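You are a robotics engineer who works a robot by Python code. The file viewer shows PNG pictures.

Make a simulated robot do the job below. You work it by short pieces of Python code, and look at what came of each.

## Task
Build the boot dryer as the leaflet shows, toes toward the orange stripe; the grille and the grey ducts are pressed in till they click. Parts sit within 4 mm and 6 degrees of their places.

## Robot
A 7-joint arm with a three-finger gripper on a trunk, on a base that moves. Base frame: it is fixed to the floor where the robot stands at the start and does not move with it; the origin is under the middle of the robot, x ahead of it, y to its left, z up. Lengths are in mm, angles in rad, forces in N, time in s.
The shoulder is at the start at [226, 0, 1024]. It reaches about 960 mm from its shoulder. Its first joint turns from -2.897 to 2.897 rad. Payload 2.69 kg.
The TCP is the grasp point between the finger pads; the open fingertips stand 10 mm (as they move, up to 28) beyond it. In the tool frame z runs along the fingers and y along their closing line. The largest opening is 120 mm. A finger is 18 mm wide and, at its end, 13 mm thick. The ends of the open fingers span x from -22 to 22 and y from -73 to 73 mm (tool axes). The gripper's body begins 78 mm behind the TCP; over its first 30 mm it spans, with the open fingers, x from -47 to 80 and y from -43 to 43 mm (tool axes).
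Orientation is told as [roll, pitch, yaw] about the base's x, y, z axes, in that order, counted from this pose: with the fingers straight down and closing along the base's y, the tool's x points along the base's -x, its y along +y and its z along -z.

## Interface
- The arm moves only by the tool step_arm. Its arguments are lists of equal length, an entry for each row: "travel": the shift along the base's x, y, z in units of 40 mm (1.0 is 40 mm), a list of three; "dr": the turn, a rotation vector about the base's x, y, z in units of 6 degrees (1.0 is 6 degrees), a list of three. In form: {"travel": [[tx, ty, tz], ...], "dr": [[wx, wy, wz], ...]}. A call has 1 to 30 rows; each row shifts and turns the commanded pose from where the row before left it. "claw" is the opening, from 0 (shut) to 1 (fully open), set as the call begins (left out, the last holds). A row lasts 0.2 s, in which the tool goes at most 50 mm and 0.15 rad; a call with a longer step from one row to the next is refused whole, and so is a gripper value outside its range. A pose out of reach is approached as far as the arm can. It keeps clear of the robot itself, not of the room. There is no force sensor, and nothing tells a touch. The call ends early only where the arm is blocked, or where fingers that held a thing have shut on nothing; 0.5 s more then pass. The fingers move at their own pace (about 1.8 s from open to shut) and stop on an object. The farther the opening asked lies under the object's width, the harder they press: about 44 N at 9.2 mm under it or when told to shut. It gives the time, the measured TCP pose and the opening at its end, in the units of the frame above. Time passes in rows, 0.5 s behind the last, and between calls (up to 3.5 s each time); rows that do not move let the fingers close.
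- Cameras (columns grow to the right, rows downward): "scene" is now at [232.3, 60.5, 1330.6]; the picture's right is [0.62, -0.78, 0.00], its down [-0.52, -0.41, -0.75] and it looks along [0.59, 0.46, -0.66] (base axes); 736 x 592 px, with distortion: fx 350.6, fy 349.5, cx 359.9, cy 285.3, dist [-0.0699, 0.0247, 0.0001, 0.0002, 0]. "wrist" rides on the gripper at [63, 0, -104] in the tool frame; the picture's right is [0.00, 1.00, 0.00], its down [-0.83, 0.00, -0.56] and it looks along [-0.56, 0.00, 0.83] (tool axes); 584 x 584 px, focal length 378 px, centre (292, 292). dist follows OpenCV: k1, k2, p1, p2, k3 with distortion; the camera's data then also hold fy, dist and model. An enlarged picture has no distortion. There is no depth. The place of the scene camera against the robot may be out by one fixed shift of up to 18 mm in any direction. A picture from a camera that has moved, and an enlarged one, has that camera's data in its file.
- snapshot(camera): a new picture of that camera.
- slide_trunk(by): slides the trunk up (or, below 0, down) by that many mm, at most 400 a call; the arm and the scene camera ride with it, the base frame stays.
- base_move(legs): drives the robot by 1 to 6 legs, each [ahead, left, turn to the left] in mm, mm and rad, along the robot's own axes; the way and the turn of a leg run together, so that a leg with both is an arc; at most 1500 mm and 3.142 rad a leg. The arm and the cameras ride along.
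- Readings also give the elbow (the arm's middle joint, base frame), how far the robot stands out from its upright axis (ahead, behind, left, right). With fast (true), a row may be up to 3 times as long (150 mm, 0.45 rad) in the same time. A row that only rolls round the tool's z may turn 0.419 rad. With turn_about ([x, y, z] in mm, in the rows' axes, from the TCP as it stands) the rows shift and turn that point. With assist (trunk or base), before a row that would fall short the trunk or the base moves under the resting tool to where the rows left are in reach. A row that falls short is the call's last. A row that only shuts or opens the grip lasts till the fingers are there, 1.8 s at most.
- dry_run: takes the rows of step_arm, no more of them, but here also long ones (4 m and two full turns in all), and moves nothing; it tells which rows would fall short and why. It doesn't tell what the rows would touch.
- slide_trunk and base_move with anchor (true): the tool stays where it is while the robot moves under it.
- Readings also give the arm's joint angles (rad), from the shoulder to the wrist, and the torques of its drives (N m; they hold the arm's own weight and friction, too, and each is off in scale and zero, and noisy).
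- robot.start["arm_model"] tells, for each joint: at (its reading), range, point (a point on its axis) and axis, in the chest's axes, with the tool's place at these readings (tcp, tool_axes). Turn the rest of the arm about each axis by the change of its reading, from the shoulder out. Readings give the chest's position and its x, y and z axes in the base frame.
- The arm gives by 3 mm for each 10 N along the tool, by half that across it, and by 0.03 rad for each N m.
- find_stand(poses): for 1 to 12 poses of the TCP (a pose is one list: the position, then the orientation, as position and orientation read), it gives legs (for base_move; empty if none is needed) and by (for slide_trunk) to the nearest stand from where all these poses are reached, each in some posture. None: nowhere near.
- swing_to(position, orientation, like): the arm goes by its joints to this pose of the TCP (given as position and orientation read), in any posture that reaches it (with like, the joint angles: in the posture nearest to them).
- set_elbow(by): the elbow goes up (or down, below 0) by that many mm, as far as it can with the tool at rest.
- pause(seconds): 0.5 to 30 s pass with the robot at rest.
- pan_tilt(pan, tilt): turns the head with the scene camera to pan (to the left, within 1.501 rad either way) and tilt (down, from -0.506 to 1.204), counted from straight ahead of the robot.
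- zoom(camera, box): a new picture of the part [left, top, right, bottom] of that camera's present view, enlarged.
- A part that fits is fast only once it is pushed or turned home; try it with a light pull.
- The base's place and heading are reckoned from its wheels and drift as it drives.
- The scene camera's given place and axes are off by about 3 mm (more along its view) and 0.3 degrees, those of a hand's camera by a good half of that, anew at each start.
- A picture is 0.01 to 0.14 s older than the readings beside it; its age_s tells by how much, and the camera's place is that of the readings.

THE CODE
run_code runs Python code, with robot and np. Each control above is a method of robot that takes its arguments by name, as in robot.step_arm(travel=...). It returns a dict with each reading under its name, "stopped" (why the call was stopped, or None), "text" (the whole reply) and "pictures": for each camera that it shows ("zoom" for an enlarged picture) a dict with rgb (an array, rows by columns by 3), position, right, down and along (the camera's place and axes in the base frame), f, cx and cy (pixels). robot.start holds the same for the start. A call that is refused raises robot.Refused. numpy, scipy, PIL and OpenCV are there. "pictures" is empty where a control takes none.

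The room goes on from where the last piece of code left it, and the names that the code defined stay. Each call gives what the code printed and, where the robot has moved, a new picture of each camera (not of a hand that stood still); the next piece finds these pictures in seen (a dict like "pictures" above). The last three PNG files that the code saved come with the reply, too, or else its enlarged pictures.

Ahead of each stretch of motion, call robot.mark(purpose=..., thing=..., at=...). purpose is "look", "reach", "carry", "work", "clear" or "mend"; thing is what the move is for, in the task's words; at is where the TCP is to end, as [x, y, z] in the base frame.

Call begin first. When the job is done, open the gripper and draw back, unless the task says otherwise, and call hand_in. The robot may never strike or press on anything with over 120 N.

Request:
begin()

```text
The code runs in /workdir/runs/start0.
time_s: 0.0
position: [443.8, -228.5, 1084.7]
orientation: [0.0, -0.001, -0.001]
opening: 120.0
joint angles: [-0.288, 1.868, 0.86, 2.054, 0.923, 2.0, 1.119]
joint torques: [-0.05, 11.42, -6.14, -5.43, 0.06, 0.0, 0.03]
elbow: [556.8, 71.4, 1150.5]
trunk travel left (down, up): [-601.0, 12.0]
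robot x, y, heading: [3.4, -0.2, 0.003]
stands out: [632.0, 306.0, 306.0, 310.0]
chest position: [126.5, 0.2, 1024.2]
chest axes: [[1.0, 0.0, 0.0], [0.0, 1.0, 0.0], [0.0, 0.0, 1.0]]
head pan, tilt: [0.67, 0.728]
at 0 s; pictures: scene, wrist
```

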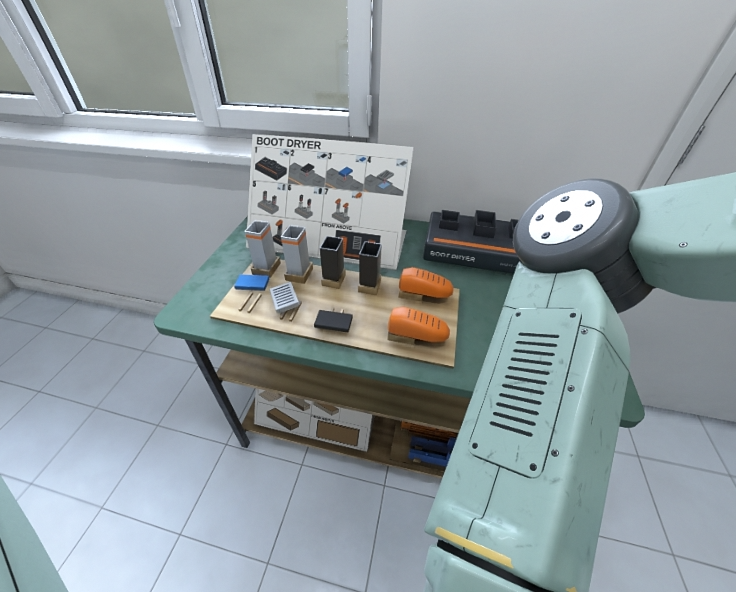

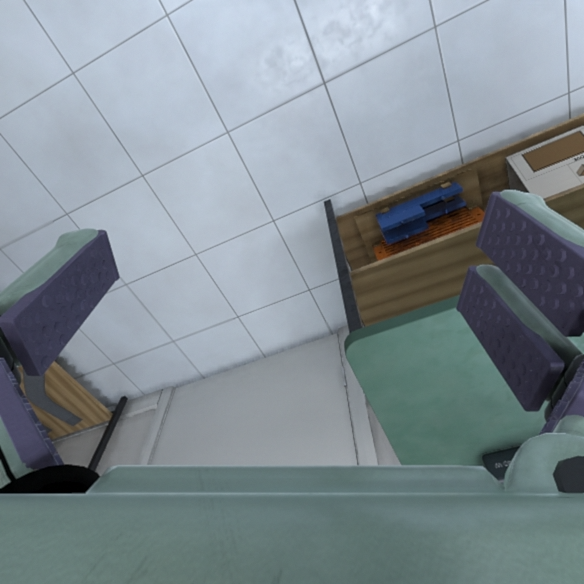

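```python
from PIL import Image
import cv2, json
print(robot.start.keys())
for k,v in robot.start.items():
    if k not in ('pictures','text'): print(k,v)
def show(p,name):
    Image.fromarray(np.array(p['rgb']).astype(np.uint8)).save(name)
r=robot.zoom(camera='scene',box=[240,125,420,275])
print(r['text'])
z1=r['pictures']['zoom']
print({k:v for k,v in z1.items() if k!='rgb'}, z1['rgb'].shape)
show(z1,'z1.png')
r=robot.zoom(camera='scene',box=[200,205,470,375]); z2=r['pictures']['zoom']; show(z2,'z2.png')
r=robot.zoom(camera='scene',box=[410,190,530,290]); z3=r['pictures']['zoom']; show(z3,'z3.png')
print({k:v for k,v in robot.start['pictures']['scene'].items() if k!='rgb'})
```

```text
dict_keys(['stopped', 'text', 'time_s', 'position', 'orientation', 'opening', 'joint angles', 'joint torques', 'elbow', 'trunk travel left (down, up)', 'robot x, y, heading', 'stands out', 'chest position', 'chest axes', 'head pan, tilt', 'pictures', 'arm_model'])
stopped None
time_s 0.0
position [443.8, -228.5, 1084.7]
orientation [0.0, -0.001, -0.001]
opening 120.0
joint angles [-0.288, 1.868, 0.86, 2.054, 0.923, 2.0, 1.119]
joint torques [-0.05, 11.42, -6.14, -5.43, 0.06, 0.0, 0.03]
elbow [556.8, 71.4, 1150.5]
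trunk travel left (down, up) [-601.0, 12.0]
robot x, y, heading [3.4, -0.2, 0.003]
stands out [632.0, 306.0, 306.0, 310.0]
chest position [126.5, 0.2, 1024.2]
chest axes [[1.0, 0.0, 0.0], [0.0, 1.0, 0.0], [0.0, 0.0, 1.0]]
head pan, tilt [0.67, 0.728]
arm_model {'at': [-0.2878, 1.8675, 0.86115, 2.0539, 0.92363, 1.99962, 1.11928], 'range': [[-2.86234, 2.86234], [-1.15192, 2.16421], [-2.56563, 2.56563], [0.03491, 2.56563], [-2.86234, 2.86234], [-2.00713, 2.00713], [-3.00197, 3.00197]], 'point': [[100.0, 0.0, 100.0], [100.0, 0.0, 0.0], [199.0, 29.3, 31.6], [431.3, 70.1, 127.3], [414.7, -28.4, 194.5], [317.5, -228.7, 296.3], [317.5, -228.7, 226.3]], 'axis': [[0.0, 0.0, -1.0], [0.2838, -0.9589, 0.0], [0.917, 0.2714, 0.2924], [0.3976, -0.5619, -0.7254], [-0.3971, -0.8181, 0.4159], [0.8996, -0.4366, 0.0002], [0.0001, -0.0003, -1.0]], 'slides': [False, False, False, False, False, False, False], 'tcp': [317.5, -228.8, 60.9], 'tool_axes': [[-1.0, 0.0002, -0.0001], [0.0002, 1.0, -0.0003], [0.0001, -0.0003, -1.0]]}
3.83 times; it has an f, cx and cy of its own
{'position': array([ 232.3,   60.5, 1330.6]), 'right': array([ 0.6211, -0.7837,  0.    ]), 'down': array([-0.521 , -0.4129, -0.7471]), 'along': array([ 0.5855,  0.464 , -0.6647]), 'f': 1341.3, 'cx': 485.4, 'cy': 628.3, 'age_s': 0.02} (589, 736, 3)
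{'position': array([ 232.3,   60.5, 1330.6]), 'right': array([ 0.6211, -0.7837,  0.    ]), 'down': array([-0.521 , -0.4129, -0.7471]), 'along': array([ 0.5855,  0.464 , -0.6647]), 'f': 350.6, 'cx': 359.9, 'cy': 285.3, 'fy': 349.5, 'dist': array([-0.0699,  0.0247,  0.0001,  0.0002,  0.    ]), 'model': 'radial', 'age_s': 0.02}
at 0 s; pictures: z1.png, z2.png, z3.png
```

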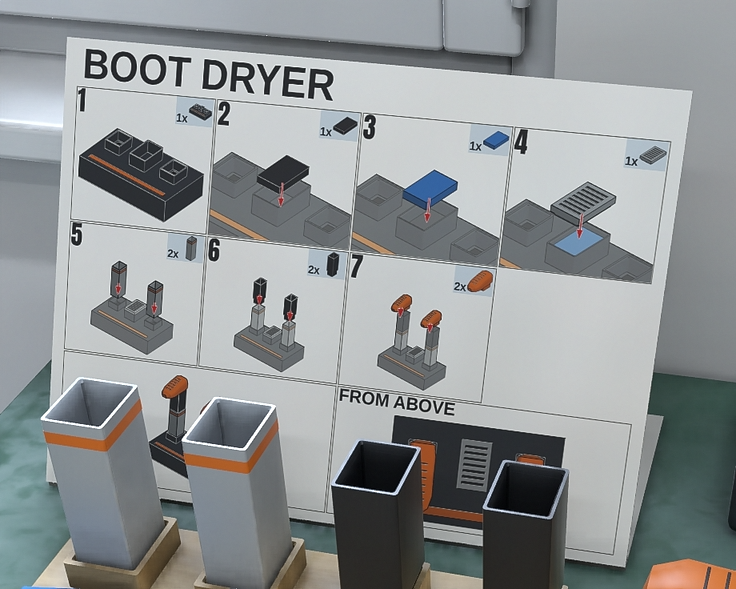

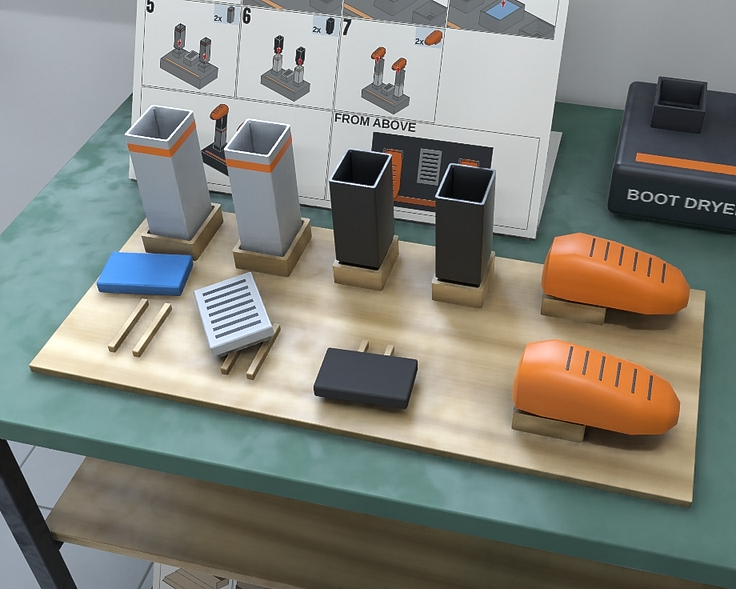

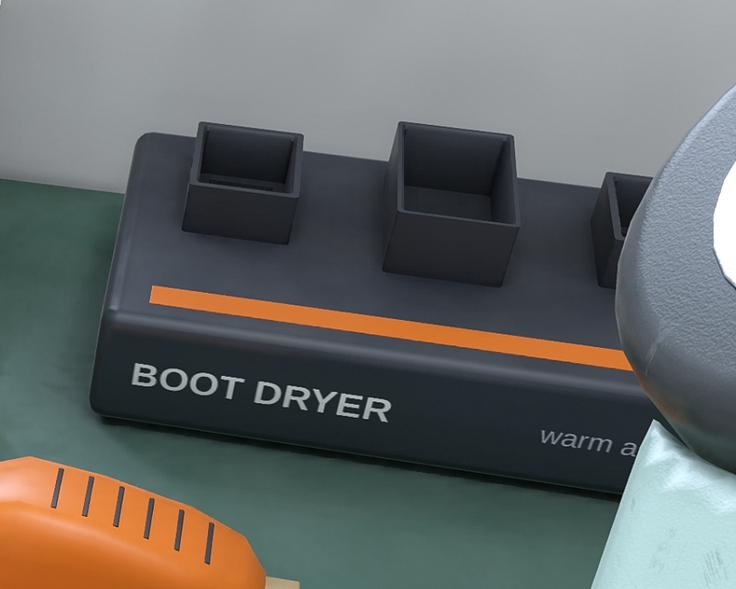

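```python
def zoom(box,name,cam='scene'):
    r=robot.zoom(camera=cam,box=list(box)); z=r['pictures']['zoom']; show(z,name); return z
a=zoom([250,143,330,190],'a.png')
b=zoom([325,148,410,200],'b.png')
c=zoom([248,178,325,225],'c.png')
```

```text
at 0 s; pictures: a.png, b.png, c.png
```

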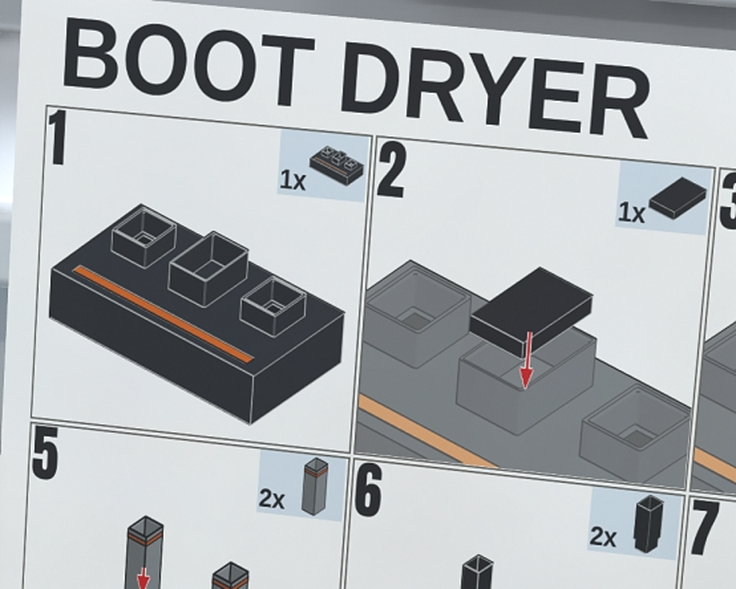

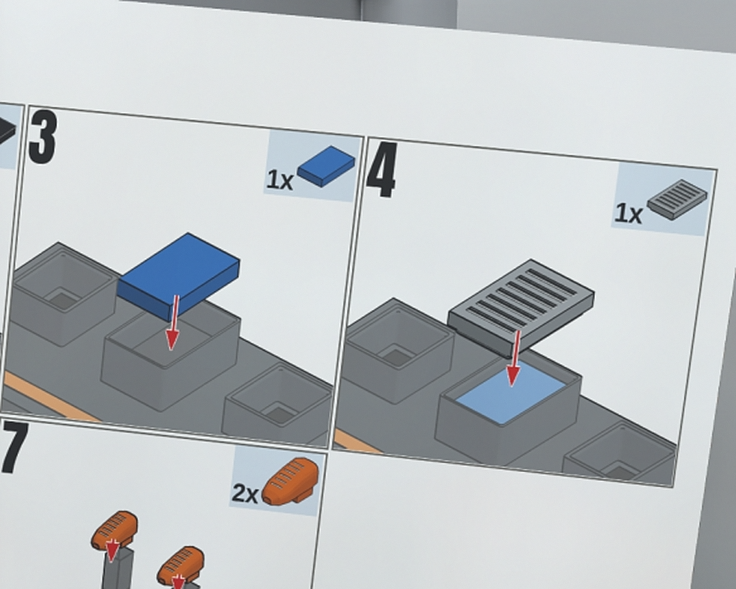

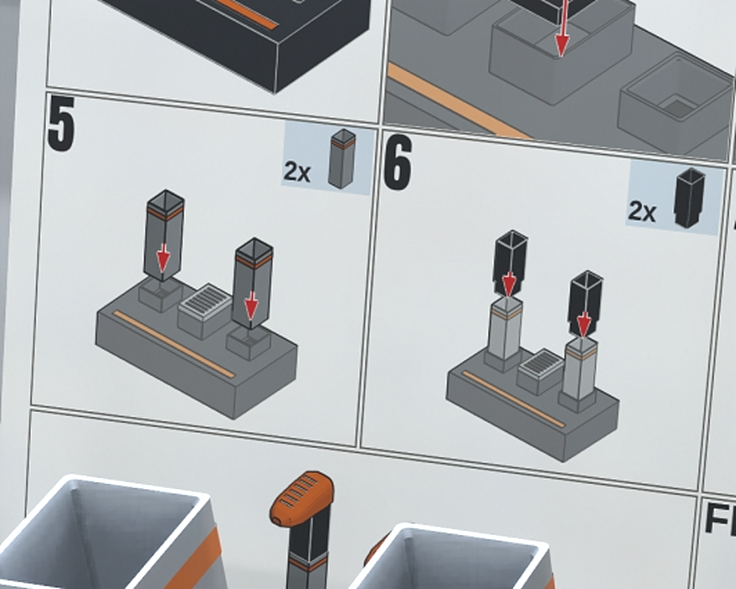

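```python
a=zoom([318,184,368,228],'a.png')
b=zoom([315,220,405,272],'b.png')
c=zoom([240,212,320,284],'c.png')
```

```text
at 0 s; pictures: a.png, b.png, c.png
```

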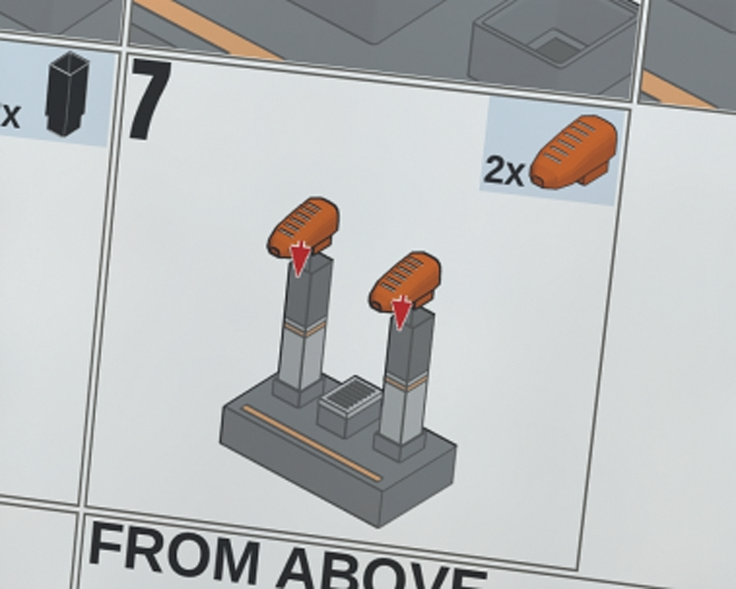

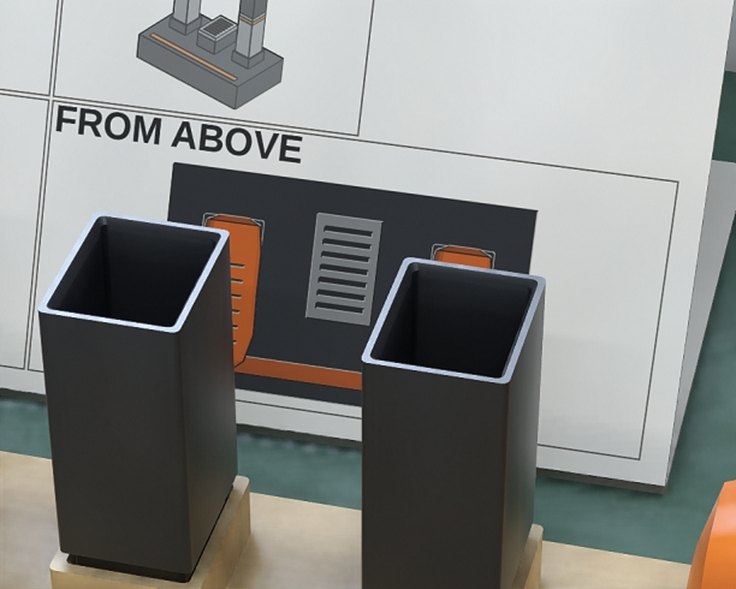

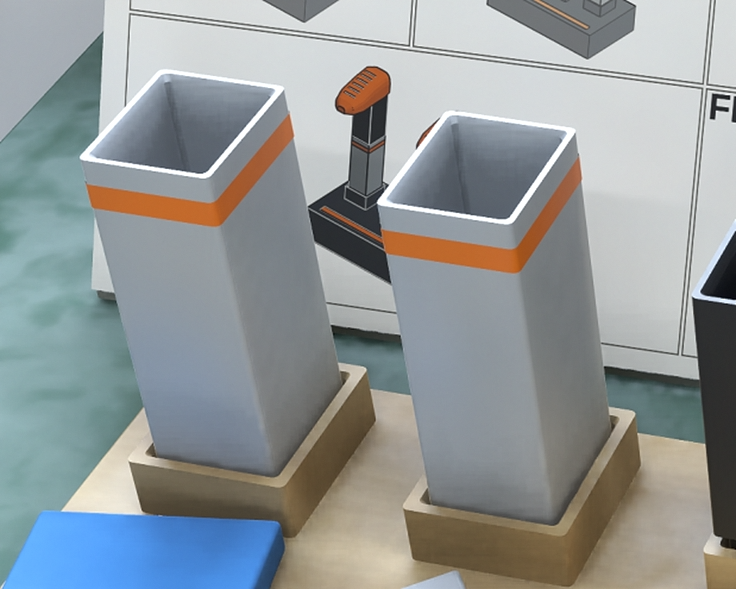

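```python
zA=zoom([225,262,315,334],'a.png')
zB=zoom([295,275,385,347],'b.png')
zC=zoom([375,255,475,355],'c.png')
```

```text
at 0 s; pictures: a.png, b.png, c.png
```

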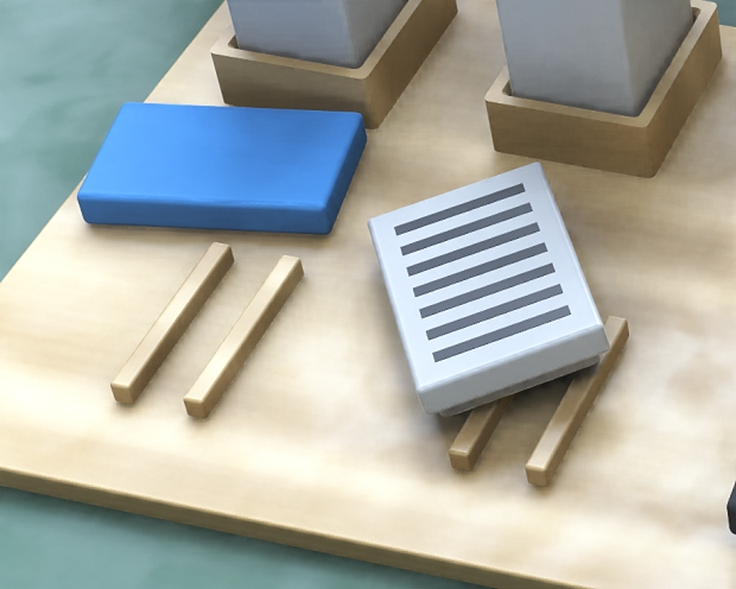

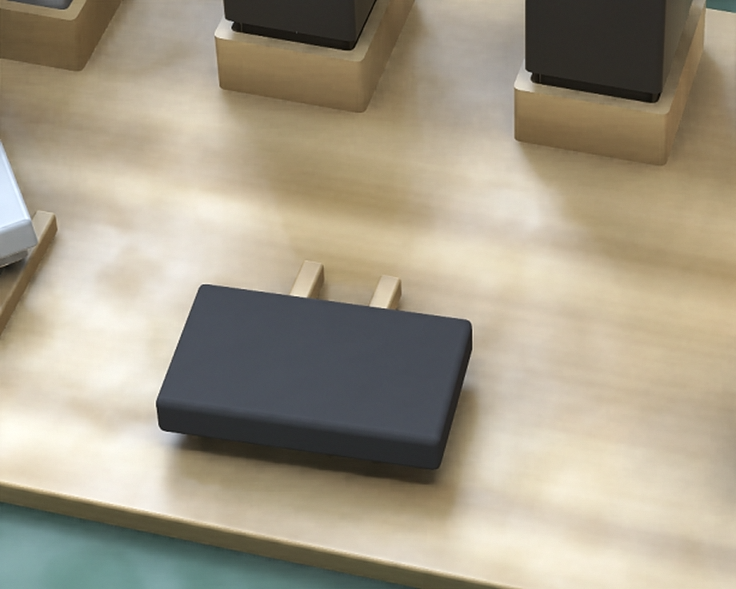

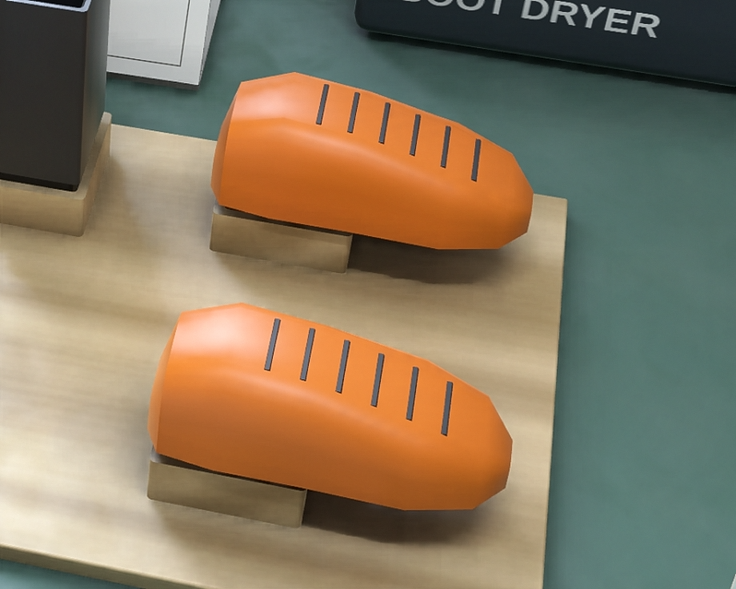

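```python
from scipy.spatial.transform import Rotation as Rot
def ray(p,u,v):
    f=p['f']; fy=p.get('fy',f)
    if 'dist' in p and p['dist'] is not None:
        K=np.array([[f,0,p['cx']],[0,fy,p['cy']],[0,0,1.]])
        xy=cv2.undistortPoints(np.array([[[u,v]]],float),K,np.array(p['dist'],float))[0,0]
    else: xy=((u-p['cx'])/f,(v-p['cy'])/fy)
    d=np.array(p['right'])*xy[0]+np.array(p['down'])*xy[1]+np.array(p['along'])
    return np.array(p['position'],float),d/np.linalg.norm(d)
def onz(p,u,v,z):
    o,d=ray(p,u,v); return o+d*(z-o[2])/d[2]
def proj(p,X):
    X=np.atleast_2d(np.array(X,float))-np.array(p['position'])
    x=X@np.array(p['right']); y=X@np.array(p['down']); z=X@np.array(p['along'])
    x=x/z;y=y/z
    if 'dist' in p and p['dist'] is not None:
        k1,k2,p1,p2,k3=p['dist']; r2=x*x+y*y; s=1+k1*r2+k2*r2*r2+k3*r2**3
        x,y=x*s+2*p1*x*y+p2*(r2+2*x*x), y*s+p1*(r2+2*y*y)+2*p2*x*y
    return np.stack([p['f']*x+p['cx'],p.get('fy',p['f'])*y+p['cy']],1)
def tri(obs):
    A=np.zeros((3,3));b=np.zeros(3)
    rs=[ray(*o) for o in obs]
    for o,d in rs:
        M=np.eye(3)-np.outer(d,d);A+=M;b+=M@o
    X=np.linalg.solve(A,b)
    return X,[round(float(np.linalg.norm(np.cross(X-o,d))),2) for o,d in rs]
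np.set_printoptions(precision=2,suppress=True)
S0=robot.start['pictures']['scene'];W0=robot.start['pictures']['wrist']
print({k:v for k,v in W0.items() if k!='rgb'})
t1=zoom([590,370,670,434],'a.png')
t2=zoom([310,290,410,390],'b.png','wrist')
t3=zoom([140,300,330,452],'c.png')
```

```text
{'position': array([ 379.9, -228.3, 1189.1]), 'right': array([-0.,  1., -0.]), 'down': array([0.83, 0.  , 0.55]), 'along': array([ 0.55,  0.  , -0.83]), 'f': 377.5, 'cx': 292.0, 'cy': 292.0, 'age_s': 0.02}
at 0 s; pictures: a.png, b.png, c.png
```

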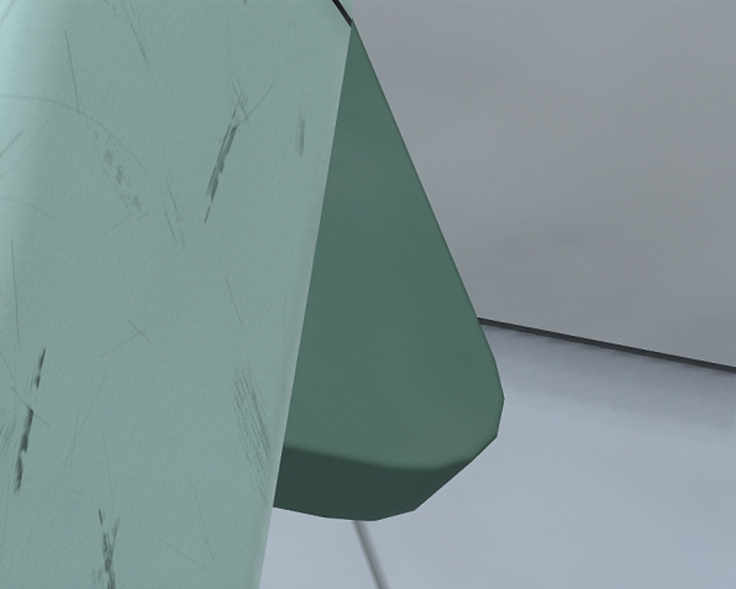

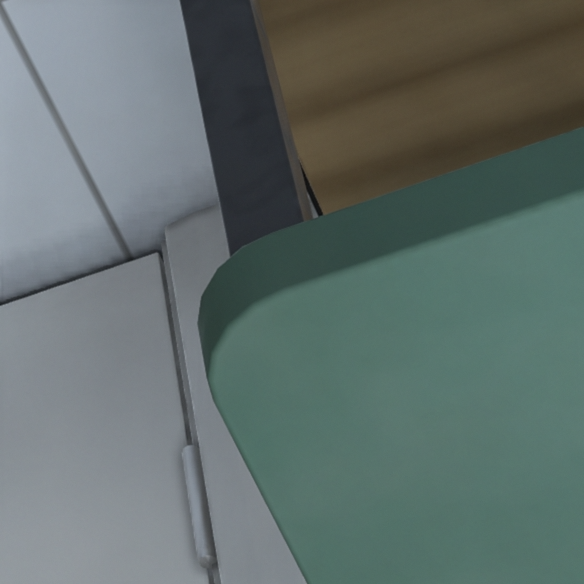

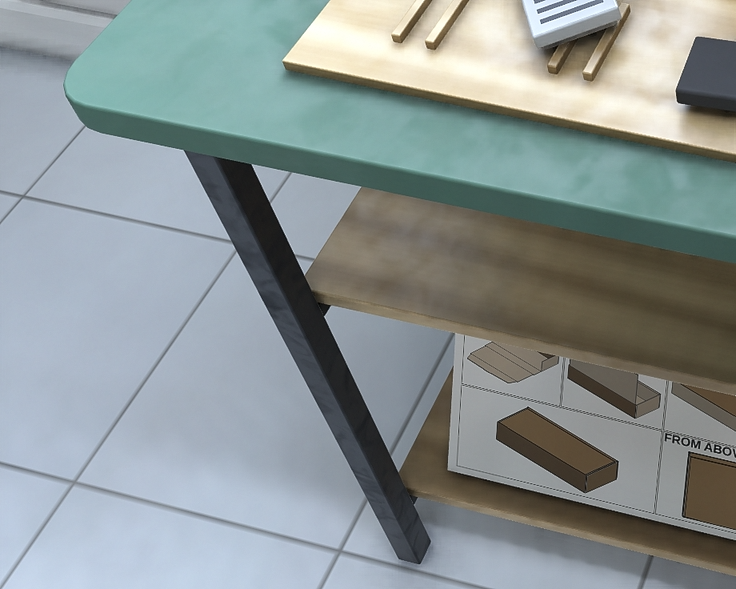

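```python
print(tri([(t1,478,452),(t2,228,330)]))
def line(a,b):
    d=(b-a)[:2]; d/=np.linalg.norm(d); n=np.array([d[1],-d[0]]); return np.degrees(np.arctan2(d[1],d[0])), n@a[:2]
for z in (680,700,720,740,760,780):
    f1=[onz(t1,290,446,z),onz(t3,110,110,z)]
    f2=[onz(t2,290,285,z),onz(t2,580,192,z)]
    r1=[onz(t1,494,358,z),onz(t1,354,22,z)]
    r2=[onz(t2,214,400,z),onz(t2,305,580,z)]
    d=(f1[1]-f1[0]);d/=np.linalg.norm(d);n=np.array([d[1],-d[0],0])
    print(z,line(*f1),[round(n@x,1) for x in f2],'right',[round(d@x,1) for x in r1+r2])
print('leg',onz(t3,420,563,0),onz(t3,398,560,0),onz(t3,430,541,0))
print('leg right',onz(W0,328,201,0))
```

```text
(array([ 745.45, -144.63,  780.07]), [0.74, 0.74])
680 (np.float64(114.87422082650329), np.float64(674.8840497955365)) [np.float64(697.1), np.float64(698.5)] right [np.float64(-529.5), np.float64(-529.3), np.float64(-478.1), np.float64(-478.6)]
700 (np.float64(114.87422082650326), np.float64(661.398474427859)) [np.float64(679.5), np.float64(680.9)] right [np.float64(-514.5), np.float64(-514.3), np.float64(-473.8), np.float64(-474.2)]
720 (np.float64(114.87422082650329), np.float64(647.9128990601813)) [np.float64(661.9), np.float64(663.2)] right [np.float64(-499.5), np.float64(-499.4), np.float64(-469.4), np.float64(-469.8)]
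740 (np.float64(114.87422082650329), np.float64(634.4273236925038)) [np.float64(644.3), np.float64(645.5)] right [np.float64(-484.6), np.float64(-484.4), np.float64(-465.0), np.float64(-465.4)]
760 (np.float64(114.87422082650329), np.float64(620.9417483248261)) [np.float64(626.6), np.float64(627.8)] right [np.float64(-469.6), np.float64(-469.5), np.float64(-460.7), np.float64(-461.0)]
780 (np.float64(114.87422082650326), np.float64(607.4561729571486)) [np.float64(609.0), np.float64(610.2)] right [np.float64(-454.7), np.float64(-454.5), np.float64(-456.3), np.float64(-456.7)]
leg [407.81 745.67   0.  ] [395.96 765.39   0.  ] [427.96 755.53   0.  ]
leg right [ 815.18 -109.21    0.  ]
at 0 s; pictures: none, as the robot has not moved
```

```python
TH=np.radians(24.87)
N=np.array([np.cos(TH),np.sin(TH),0]);L=np.array([-np.sin(TH),np.cos(TH),0])
def T(X): X=np.array(X); return np.array([X@N,X@L,X[2]])
def B(a,l,z): return a*N+l*L+np.array([0,0,z])
zt=780
print('board',[T(onz(z2,u,v,zt+8)) for u,v in [(30,365),(692,499),(705,291)]])
print('table left',T(onz(t3,65,85,zt)), 'back', T(onz(z3,0,180,zt)),T(onz(z3,125,192,zt)))
def vert(p,bot,top,zb):
    P=onz(p,*bot,zb); o,d=ray(p,*top); t=((P-o)[:2]@d[:2])/(d[:2]@d[:2]); return T(P),T(o+t*d)
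print('base front-left',vert(z3,(95,415),(108,315),zt+3))
print('holder grey2',vert(zA,(652,177),(645,120),zt+8))
print('holder black2',vert(zB,(665,164),(668,115),zt+8))
print('holder toe near',vert(zC,(302,527),(306,490),zt+8))
print('rail',vert(zA,(203,418),(201,400),zt+8))
for nm,p,pts,z in [('blue',zA,[(125,102),(363,113),(328,207),(78,195)],zt+8+12),('grille',zA,[(368,220),(539,162),(604,327),(418,390)],zt+8+18),('black',zB,[(202,284),(473,320),(438,444),(156,402)],zt+8+18)]:
    P=np.array([T(onz(p,u,v,z)) for u,v in pts]); print(nm,P,P.mean(0),[np.linalg.norm(P[i]-P[(i+1)%4]).round(1) for i in range(4)])
print('rails',[T(onz(zA,u,v,zt+14)) for u,v in [(120,385),(222,244),(193,400),(291,257),(460,451),(537,468),(618,318)]])
for z in (860,880):
  for nm,pts in [('sockL',[(199,122),(303,134),(298,196),(189,182)]),('mid',[(399,122),(514,135),(520,224),(398,210)])]:
    P=np.array([T(onz(z3,u,v,z)) for u,v in pts]); print(nm,P,P.mean(0),[np.linalg.norm(P[i]-P[(i+1)%4]).round(1) for i in range(4)])
```

```text
board [array([657.52, 388.71, 788.  ]), array([ 650.98, -123.39,  788.  ]), array([ 870.65, -126.28,  788.  ])]
table left [617.77 505.51 780.  ] back [1162.07   32.19  780.  ] [1165.38  -32.21  780.  ]
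base front-left (array([968.17, -36.14, 783.  ]), array([968.16, -35.16, 836.52]))
holder grey2 (array([804.62, 227.31, 788.  ]), array([804.74, 227.06, 809.68]))
holder black2 (array([805.34,  55.73, 788.  ]), array([805.38,  55.49, 806.42]))
holder toe near (array([682.53, -44.56, 788.  ]), array([682.54, -43.92, 807.07]))
rail (array([685.33, 309.44, 788.  ]), array([685.84, 308.79, 794.49]))
blue [[787.33 383.3  800.  ]
 [799.02 313.28 800.  ]
 [758.68 305.48 800.  ]
 [746.84 376.36 800.  ]] [772.97 344.61 800.  ] [np.float64(71.0), np.float64(41.1), np.float64(71.9), np.float64(41.1)]
grille [[750.39 288.46 806.  ]
 [784.35 251.69 806.  ]
 [725.88 209.73 806.  ]
 [692.65 248.21 806.  ]] [738.32 249.52 806.  ] [np.float64(50.1), np.float64(72.0), np.float64(50.8), np.float64(70.4)]
black [[714.57 159.1  806.  ]
 [718.52  88.27 806.  ]
 [676.42  86.23 806.  ]
 [673.35 157.24 806.  ]] [695.71 122.71 806.  ] [np.float64(70.9), np.float64(42.1), np.float64(71.1), np.float64(41.3)]
rails [array([686.29, 332.61, 794.  ]), array([743.3 , 331.61, 794.  ]), array([685.76, 311.16, 794.  ]), array([742.9 , 310.45, 794.  ]), array([685.13, 235.26, 794.  ]), array([684.2 , 213.58, 794.  ]), array([741.27, 213.07, 794.  ])]
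sockL [[1100.43  -61.64  860.  ]
 [1100.48 -108.89  860.  ]
 [1044.84 -108.13  860.  ]
 [1045.52  -60.67  860.  ]] [1072.81  -84.84  860.  ] [np.float64(47.2), np.float64(55.6), np.float64(47.5), np.float64(54.9)]
mid [[1122.16 -151.97  860.  ]
 [1122.25 -203.3   860.  ]
 [1043.92 -202.01  860.  ]
 [1043.25 -150.86  860.  ]] [1082.9  -177.03  860.  ] [np.float64(51.3), np.float64(78.3), np.float64(51.1), np.float64(78.9)]
sockL [[1063.7   -60.84  880.  ]
 [1063.74 -106.09  880.  ]
 [1010.47 -105.36  880.  ]
 [1011.12  -59.91  880.  ]] [1037.26  -83.05  880.  ] [np.float64(45.2), np.float64(53.3), np.float64(45.5), np.float64(52.6)]
mid [[1084.5  -147.33  880.  ]
 [1084.6  -196.48  880.  ]
 [1009.6  -195.24  880.  ]
 [1008.96 -146.27  880.  ]] [1046.91 -171.33  880.  ] [np.float64(49.2), np.float64(75.0), np.float64(49.0), np.float64(75.6)]
at 0 s; pictures: none, as the robot has not moved
```

```python
am=robot.start['arm_model']
q0=np.array(am['at']);QR=np.array(am['range']);PT=np.array(am['point']);AX=np.array(am['axis']);AX/=np.linalg.norm(AX,axis=1)[:,None]
def fk(q):
    R=np.eye(3);t=np.zeros(3);pts=[]
    for i in range(7):
        pts.append(R@PT[i]+t)
        Ri=Rot.from_rotvec(AX[i]*(q[i]-q0[i])).as_matrix()
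        t=t+R@(PT[i]-Ri@PT[i]);R=R@Ri
    return R@np.array(am['tcp'])+t,R@np.array(am['tool_axes']).T,np.array(pts)
print(fk(np.zeros(7)))
print('leaflet', T(onz(z1,626,567,zt)), T(onz(z1,662,416,zt)), T(onz(z1,46,484,zt)))
o,d=ray(z1,692,91); lr=T(onz(z1,626,567,zt))[1]; t=(lr-o@L)/(d@L); print('leaflet top',T(o+t*d))
o,d=ray(z1,248,452); t=(810-o@N)/(d@N); print('grey top',T(o+t*d))
o,d=ray(z1,552,517); t=(808-o@N)/(d@N); print('black top',T(o+t*d))
poses=[list(B(696,123,825))+[0,0,TH+np.pi/2],list(B(773,345,815))+[0,0,TH],list(B(1045,-171,890))+[0,0,TH],list(B(1045,-260,1100))+[0,0,TH],list(B(1045,-83,1100))+[0,0,TH],list(B(705,-20,840))+[0,0,TH+np.pi/2]]
poses=[[float(x) for x in p] for p in poses]
r=robot.find_stand(poses=poses);print(r['text'])
r=robot.dry_run(travel=[[1,0,0]],dr=[[0,0,0]]);print(r)
```

```text
(array([ 100.19,   -0.13, -955.38]), array([[-1., -0., -0.],
       [-0.,  1., -0.],
       [ 0., -0., -1.]]), array([[ 100.  ,    0.  ,  100.  ],
       [ 100.  ,    0.  ,    0.  ],
       [ 100.03,   -0.  , -107.97],
       [ 135.36,   -0.02, -360.04],
       [ 100.16,   -0.02, -475.17],
       [ 100.2 ,   -0.07, -719.98],
       [ 100.21,   -0.06, -789.98]]))
leaflet [917.65  26.98 780.  ] [1102.17   29.07  780.  ] [913.94 437.72 780.  ]
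leaflet top [1052.94   26.98 1038.36]
grey top [810.   230.9  908.39]
black top [808.    57.86 895.24]
legs: [[375.0, 0.0, 0.0]]
by: 0.0
{'stopped': None, 'text': 'every row is in reach', 'every row is in reach': '', 'pictures': {}}
at 0 s; pictures: scene, wrist
```

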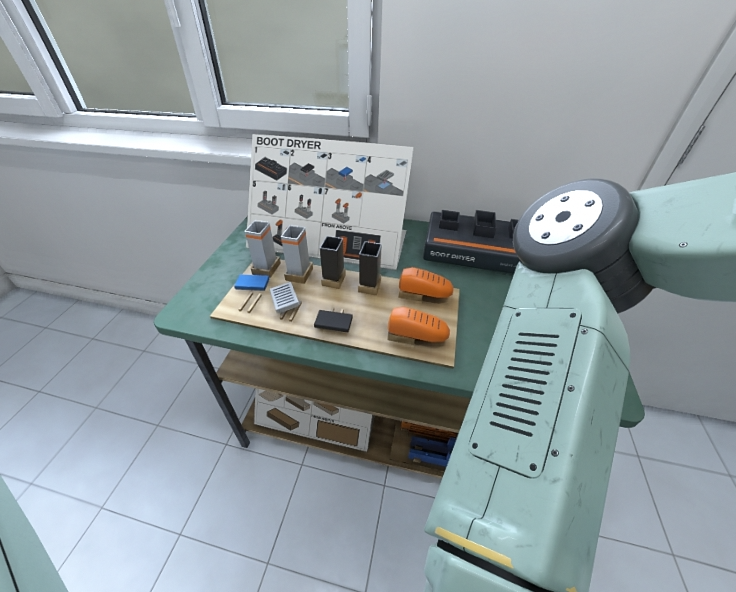

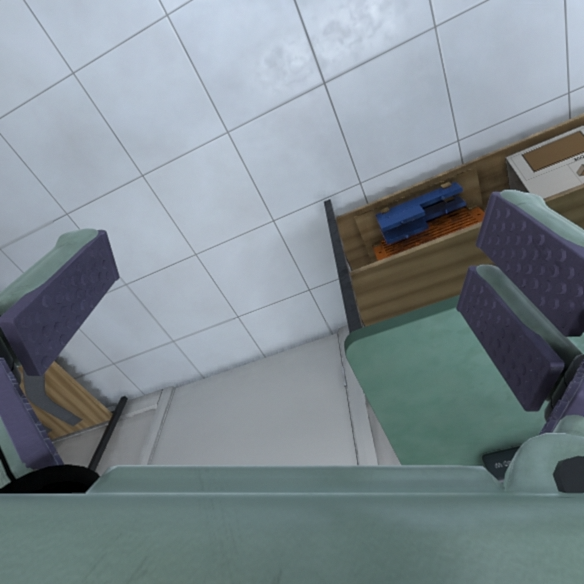

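```python
from scipy.optimize import least_squares
R0=np.diag([-1.,1,-1])
def Rtool(r,p,y): return Rot.from_euler('xyz',[r,p,y]).as_matrix()@R0
def ik(P,R,qs,ez=None):
    def f(q):
        p,Rq,pts=fk(q)
        e=list(p-P)+list(200*Rot.from_matrix(Rq@R.T).as_rotvec())
        e+= [0.05*(pts[3][2]-ez)] if ez is not None else list(0.5*(q-qs))
        return np.array(e)
    s=least_squares(f,np.clip(qs,QR[:,0]+1e-3,QR[:,1]-1e-3),bounds=(QR[:,0],QR[:,1]),max_nfev=60)
    return s.x,np.linalg.norm(s.fun[:6]),fk(s.x)[2]
PL=[('blk',696,123,825,92),('blue',768,345,815,9),('gril',738,250,825,35),('g1',833,335,890,0),('g1up',833,335,1020,0),('toeN',705,-25,840,90),('mid',1047,-171,905,0),('mid90',1047,-171,905,90),('R',1040,-260,1110,0),('Rlow',1040,-260,940,0),('L',1040,-83,1110,0)]
for sa,sl in [(260,0),(260,40),(260,80),(280,40)]:
    print('stand',sa,sl)
    for nm,a,l,z,y in PL:
        q,e,pts=ik(np.array([a-sa-123,l-sl,z-1024.]),Rtool(0,0,np.radians(y)),np.array([-0.8,1.9,1.0,1.6,1.0,1.6,2.2-np.radians(y)]),ez=130)
        print('  ',nm,q,round(e,1),pts[3]+[sa+123,sl,1024])
```

```text
stand 260 0
   blk [-1.84  1.94  1.53  2.57  1.28  1.31  0.85] 15.3 [ 428.54  333.09 1154.25]
   blue [-1.86  1.96  1.76  2.    1.28  1.25  2.92] 0.0 [ 421.77  332.01 1154.  ]
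   gril [-1.93  1.95  1.63  2.3   1.32  1.28  2.21] 0.0 [ 397.14  326.5  1154.  ]
   g1 [-1.7   1.82  1.5   1.83  1.31  1.57  3.  ] 0.8 [ 471.85  349.64 1116.23]
   g1up [-1.63  1.81  1.19  1.66  1.28  1.92  3.  ] 0.4 [ 496.43  347.48 1123.78]
   toeN [-1.22  1.93  1.46  2.57  1.18  1.37  0.27] 28.4 [ 630.51  303.47 1154.48]
   mid [-0.4   1.96  1.74  1.38  1.16  1.49  2.21] 0.0 [ 805.98   98.3  1154.  ]
   mid90 [-0.4   1.96  1.74  1.38  1.16  1.49  0.64] 0.0 [ 805.97   98.32 1154.  ]
   R [0.   2.02 1.39 0.77 1.36 2.01 2.28] 0.1 [ 804.22  -36.32 1186.41]
   Rlow [-0.18  1.95  1.7   1.21  1.17  1.59  2.14] 0.0 [ 819.61   25.96 1154.  ]
   L [-0.47  2.    1.27  1.11  1.28  2.01  2.37] 0.1 [ 785.55  117.25 1183.99]
stand 260 40
   blk [-1.69  1.94  1.53  2.57  1.23  1.32  0.71] 26.6 [ 479.53  377.41 1154.45]
   blue [-1.85  1.96  1.72  2.1   1.3   1.25  2.81] 0.0 [ 422.59  372.16 1154.  ]
   gril [-1.89  1.94  1.6   2.38  1.33  1.28  2.08] 0.0 [ 409.75  369.56 1154.  ]
   g1 [-1.7   1.94  1.56  1.93  1.22  1.46  2.93] 0.0 [ 475.02  377.51 1154.  ]
   g1up [-1.65  1.91  1.23  1.76  1.16  1.82  2.93] 0.0 [ 488.5   377.56 1154.  ]
   toeN [-1.05  1.93  1.46  2.57  1.2   1.36  0.09] 23.2 [ 680.6   313.56 1154.39]
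   mid [-0.3   1.96  1.77  1.31  1.14  1.49  2.18] 0.0 [ 814.2   105.44 1154.  ]
   mid90 [-0.3   1.96  1.77  1.31  1.14  1.49  0.61] 0.0 [ 814.2   105.46 1154.  ]
   R [0.16 2.03 1.46 0.59 1.39 2.01 2.32] 0.1 [ 793.84  -47.18 1187.26]
   Rlow [-0.06  1.96  1.76  1.1   1.14  1.59  2.14] 0.0 [ 820.34   26.52 1154.  ]
   L [-0.38  2.    1.29  1.07  1.29  2.01  2.32] 0.1 [ 794.9   128.85 1184.32]
stand 260 80
   blk [-1.51  1.94  1.53  2.57  1.21  1.33  0.54] 34.0 [ 537.48  412.95 1154.59]
   blue [-1.84  1.95  1.69  2.2   1.32  1.25  2.69] 0.0 [ 428.28  413.14 1154.  ]
   gril [-1.84  1.94  1.58  2.46  1.33  1.28  1.95] 0.0 [ 429.16  413.28 1154.  ]
   g1 [-1.68  1.94  1.52  2.01  1.22  1.46  2.82] 0.0 [ 482.09  417.6  1154.  ]
   g1up [-1.63  1.9   1.2   1.84  1.14  1.82  2.81] 0.0 [ 495.79  417.36 1154.  ]
   toeN [-0.89  1.93  1.47  2.57  1.23  1.35 -0.08] 14.0 [ 721.2   319.13 1154.23]
   mid [-0.19  1.96  1.81  1.23  1.12  1.49  2.16] 0.0 [ 819.3   109.66 1154.  ]
   mid90 [-0.19  1.96  1.81  1.23  1.12  1.49  0.59] 0.0 [ 819.3   109.68 1154.  ]
   R [0.44 2.04 1.67 0.19 1.38 2.   2.49] 2.8 [ 759.37  -89.82 1184.18]
   Rlow [0.07 1.97 1.84 0.97 1.1  1.59 2.15] 0.0 [ 815.75   22.94 1154.  ]
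   L [-0.28  2.01  1.31  1.02  1.31  2.01  2.29] 0.1 [ 802.01  137.14 1184.77]
stand 280 40
   blk [-1.72  1.94  1.53  2.57  1.19  1.34  0.75] 38.7 [ 487.95  377.01 1154.68]
   blue [-1.92  1.95  1.71  2.15  1.31  1.25  2.82] 0.0 [ 422.28  367.81 1154.  ]
   gril [-1.96  1.94  1.58  2.43  1.33  1.28  2.1 ] 0.0 [ 407.74  363.89 1154.  ]
   g1 [-1.76  1.94  1.54  1.98  1.22  1.46  2.93] 0.0 [ 474.9   376.43 1154.  ]
   g1up [-1.71  1.91  1.21  1.81  1.15  1.82  2.93] 0.0 [ 488.47  377.29 1154.  ]
   toeN [-1.02  1.93  1.46  2.57  1.15  1.38  0.07] 35.7 [ 707.52  308.31 1154.61]
   mid [-0.34  1.95  1.72  1.41  1.17  1.49  2.12] 0.0 [ 831.25  118.94 1154.  ]
   mid90 [-0.34  1.95  1.72  1.41  1.17  1.49  0.55] 0.0 [ 831.24  118.96 1154.  ]
   R [0.08 2.02 1.39 0.77 1.36 2.01 2.21] 0.1 [ 820.6   -20.22 1186.43]
   Rlow [-0.11  1.95  1.7   1.2   1.17  1.59  2.07] 0.0 [ 840.6    40.98 1154.  ]
   L [-0.43  2.    1.25  1.18  1.26  2.01  2.26] 0.1 [ 810.34  144.88 1183.44]
at 0 s; pictures: none, as the robot has not moved
```

```python
def zq(box,cam='scene'):
    return robot.zoom(camera=cam,box=[float(b) for b in box])['pictures']['zoom']
def zat(cam,full,X,w=None):
    u,v=proj(full,X)[0]
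    H,Wd=full['rgb'].shape[:2]
    if w is None: w=Wd/6
    h=w*H/Wd
    u=np.clip(u,w/2,Wd-w/2);v=np.clip(v,h/2,H-h/2)
    return zq([round(u-w/2),round(v-h/2),round(u+w/2),round(v+h/2)],cam)
V0={}
for nm,X in dict(pads=(750,295,800),blk=(696,123,800),grey=(833,292,860),black=(833,120,855),toes=(770,-45,820),base=(1040,-140,850)).items():
    V0[nm]=zat('scene',S0,B(*X))
def overlay(p,polys,name,scale=1,col=(255,0,0),closed=True):
    im=np.array(p['rgb']).astype(np.uint8).copy()
    if scale!=1: im=cv2.resize(im,None,fx=scale,fy=scale,interpolation=cv2.INTER_CUBIC)
    for P in polys:
        uv=(proj(p,P))*scale-0.5
        cv2.polylines(im,[np.round(uv*16).astype(np.int32)],closed,col,1,cv2.LINE_AA,4)
    Image.fromarray(im).save(name)
Pt=np.array(robot.start['position']);Rt=Rtool(*robot.start['orientation'])
polys=[]
for y,x0,x1 in [(-60,-9,9),(60,4,22),(60,-22,-4)]:
    polys.append(np.array([[x0,y,10],[x1,y,10],[x1,y,-28],[x0,y,-28]])@Rt.T+Pt)
overlay(W0,polys,'a.png',2)
F0L=zq([0,215,170,385],'wrist');F0R=zq([414,180,584,350],'wrist')
overlay(F0L,polys,'b.png');overlay(F0R,polys,'c.png')
print(Rt.T@(W0['position']-Pt),Rt.T@W0['along'])
print('wall',T(onz(t1,600,345,0)))
```

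```text
[  63.8     0.14 -104.46] [-0.55  0.    0.83]
wall [ 1224.67 -1090.33     0.  ]
at 0 s; pictures: a.png, b.png, c.png
```

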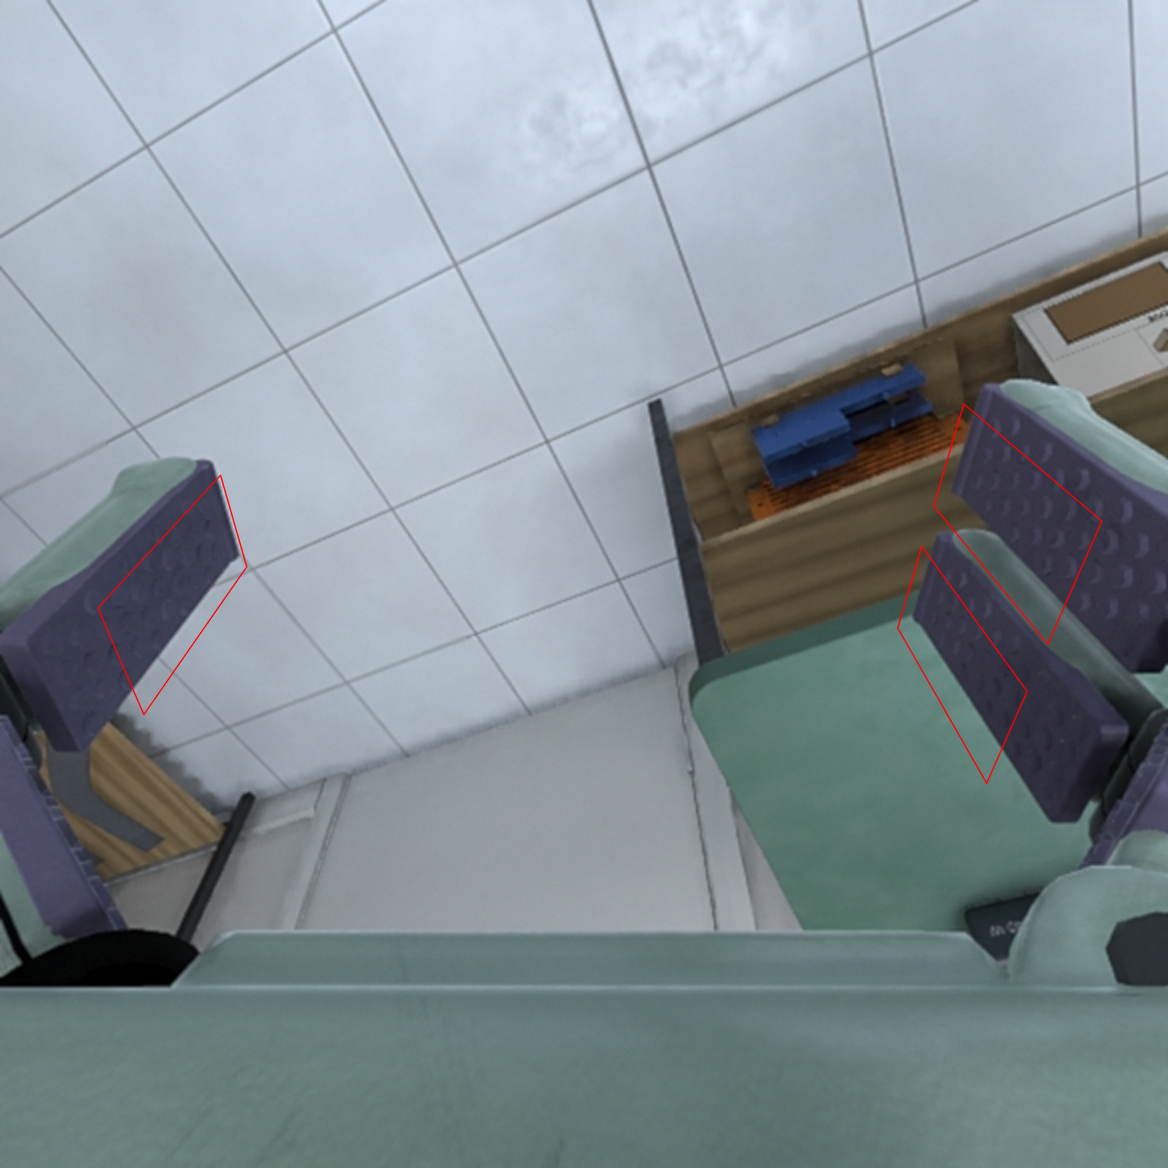

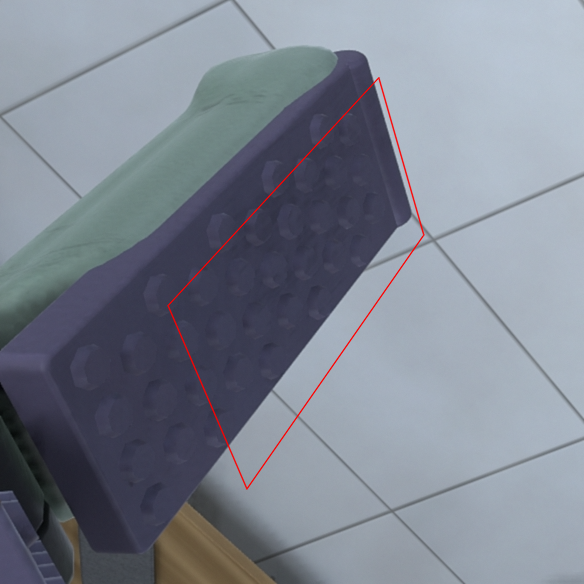

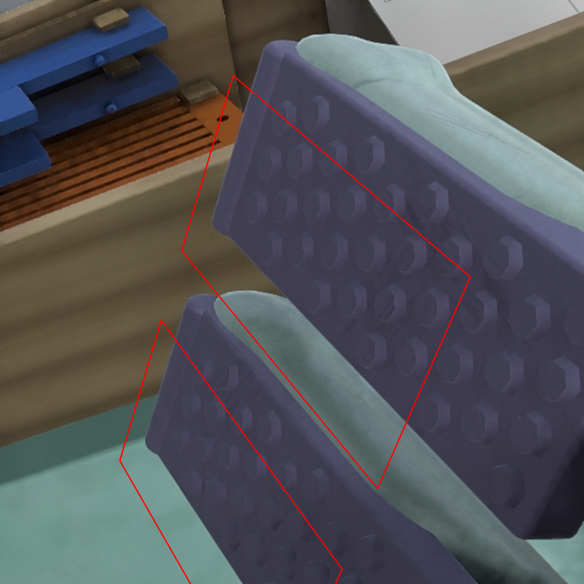

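```python
def leg_to(cur,tgt):
    x,y,h=cur; th=tgt[2]-h
    d=np.array([[np.cos(h),np.sin(h)],[-np.sin(h),np.cos(h)]])@(np.array(tgt[:2])-[x,y])
    if abs(th)>1e-4:
        V=np.array([[np.sin(th),-(1-np.cos(th))],[1-np.cos(th),np.sin(th)]])/th; d=np.linalg.solve(V,d)
    return [float(d[0]),float(d[1]),float(th)]
lg=leg_to(robot.start['robot x, y, heading'],list(B(212,15,0)[:2])+[TH]);print(lg)
fl=lambda v:[float(x) for x in v]
robot.mark(purpose='reach',thing='black filter pad on the table',at=fl(B(652,-213,1085)))
r=robot.base_move(legs=[lg]);print(r['text'])
robot.mark(purpose='look',thing='boot dryer and its parts',at=fl(r['position']))
st=robot.pan_tilt(pan=0.05,tilt=0.80);print(st['text'])
```

```text
[202.17279184429313, 61.39933597675204, 0.4310633849709898]
time_s: 1.9
position: [682.5, 69.4, 1085.3]
orientation: [0.002, 0.0, 0.42]
opening: 120.0
joint angles: [-0.288, 1.868, 0.86, 2.054, 0.923, 2.0, 1.119]
joint torques: [-0.08, 11.88, -6.03, -5.17, 0.05, 0.06, 0.03]
elbow: [662.6, 393.8, 1147.8]
trunk travel left (down, up): [-601.0, 12.0]
robot x, y, heading: [183.9, 98.4, 0.42]
stands out: [633.0, 306.0, 306.0, 310.0]
chest position: [299.6, 148.5, 1023.7]
chest axes: [[0.9126, 0.4088, -0.0003], [-0.4088, 0.9126, -0.0002], [0.0002, 0.0003, 1.0]]
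head pan, tilt: [0.67, 0.728]
time_s: 3.3
position: [683.0, 69.8, 1085.4]
orientation: [0.002, 0.0, 0.42]
opening: 120.0
joint angles: [-0.288, 1.868, 0.86, 2.054, 0.923, 2.0, 1.119]
joint torques: [-0.14, 11.54, -6.04, -5.09, 0.06, 0.04, 0.06]
elbow: [662.6, 393.8, 1147.8]
trunk travel left (down, up): [-601.0, 12.0]
robot x, y, heading: [182.4, 96.0, 0.42]
stands out: [632.0, 306.0, 306.0, 310.0]
chest position: [299.9, 148.7, 1023.8]
chest axes: [[0.9125, 0.4092, 0.0], [-0.4092, 0.9125, 0.0], [0.0, 0.0, 1.0]]
head pan, tilt: [0.052, 0.799]
at 3 s; pictures: scene, wrist
```

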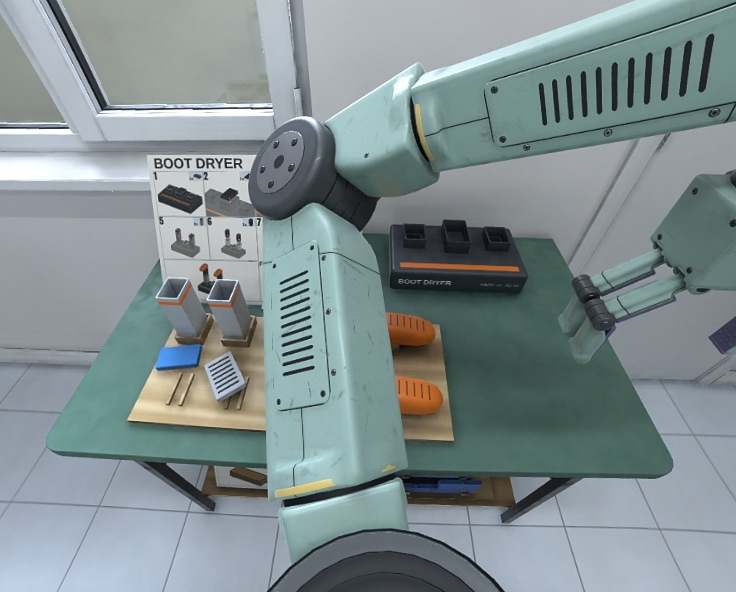

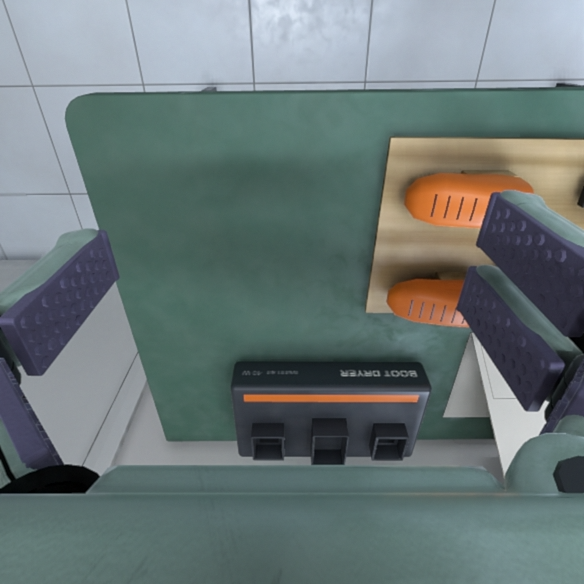

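```python
S1=seen['scene'];W1=seen['wrist'];st1=st
print({k:v for k,v in S1.items() if k!='rgb'});print({k:v for k,v in W1.items() if k!='rgb'})
S1base=zq([394,200,518,300]);show(S1base,'a.png')
W1base=zq([240,330,420,510],'wrist');
def up(p,name,s=2,gain=1.0,crop=None):
    im=np.array(p['rgb']).astype(np.float32)
    if gain!=1: im=255*(im/255)**(1/gain)
    im=np.clip(im,0,255).astype(np.uint8)
    if crop: im=im[crop[1]:crop[3],crop[0]:crop[2]]
    Image.fromarray(cv2.resize(im,None,fx=s,fy=s,interpolation=cv2.INTER_CUBIC)).save(name)
up(S1base,'a.png',2,1.6);up(W1base,'b.png',2,1.6)
S1f=zq([545,265,668,364]);up(S1f,'c.png',2)
print({k:v for k,v in S1base.items() if k!='rgb'});print({k:v for k,v in W1base.items() if k!='rgb'})
```

```text
{'position': array([ 408.9,  204.5, 1323.7]), 'right': array([ 0.46, -0.89,  0.  ]), 'down': array([-0.64, -0.33, -0.7 ]), 'along': array([ 0.62,  0.32, -0.72]), 'f': 350.6, 'cx': 359.9, 'cy': 285.3, 'fy': 349.5, 'dist': array([-0.07,  0.02,  0.  ,  0.  ,  0.  ]), 'model': 'radial', 'age_s': 0.042}
{'position': array([ 623.9,   44.6, 1188.6]), 'right': array([-0.41,  0.91, -0.  ]), 'down': array([0.76, 0.34, 0.56]), 'along': array([ 0.51,  0.23, -0.83]), 'f': 377.5, 'cx': 292.0, 'cy': 292.0, 'age_s': 0.043}
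{'position': array([ 408.9,  204.5, 1323.7]), 'right': array([ 0.46, -0.89,  0.  ]), 'down': array([-0.64, -0.33, -0.7 ]), 'along': array([ 0.62,  0.32, -0.72]), 'f': 2023.0, 'cx': -194.6, 'cy': 502.4, 'age_s': 0.042}
{'position': array([ 623.9,   44.6, 1188.6]), 'right': array([-0.41,  0.91, -0.  ]), 'down': array([0.76, 0.34, 0.56]), 'along': array([ 0.51,  0.23, -0.83]), 'f': 1224.9, 'cx': 168.7, 'cy': -123.3, 'age_s': 0.043}
at 3 s; pictures: a.png, b.png, c.png
```

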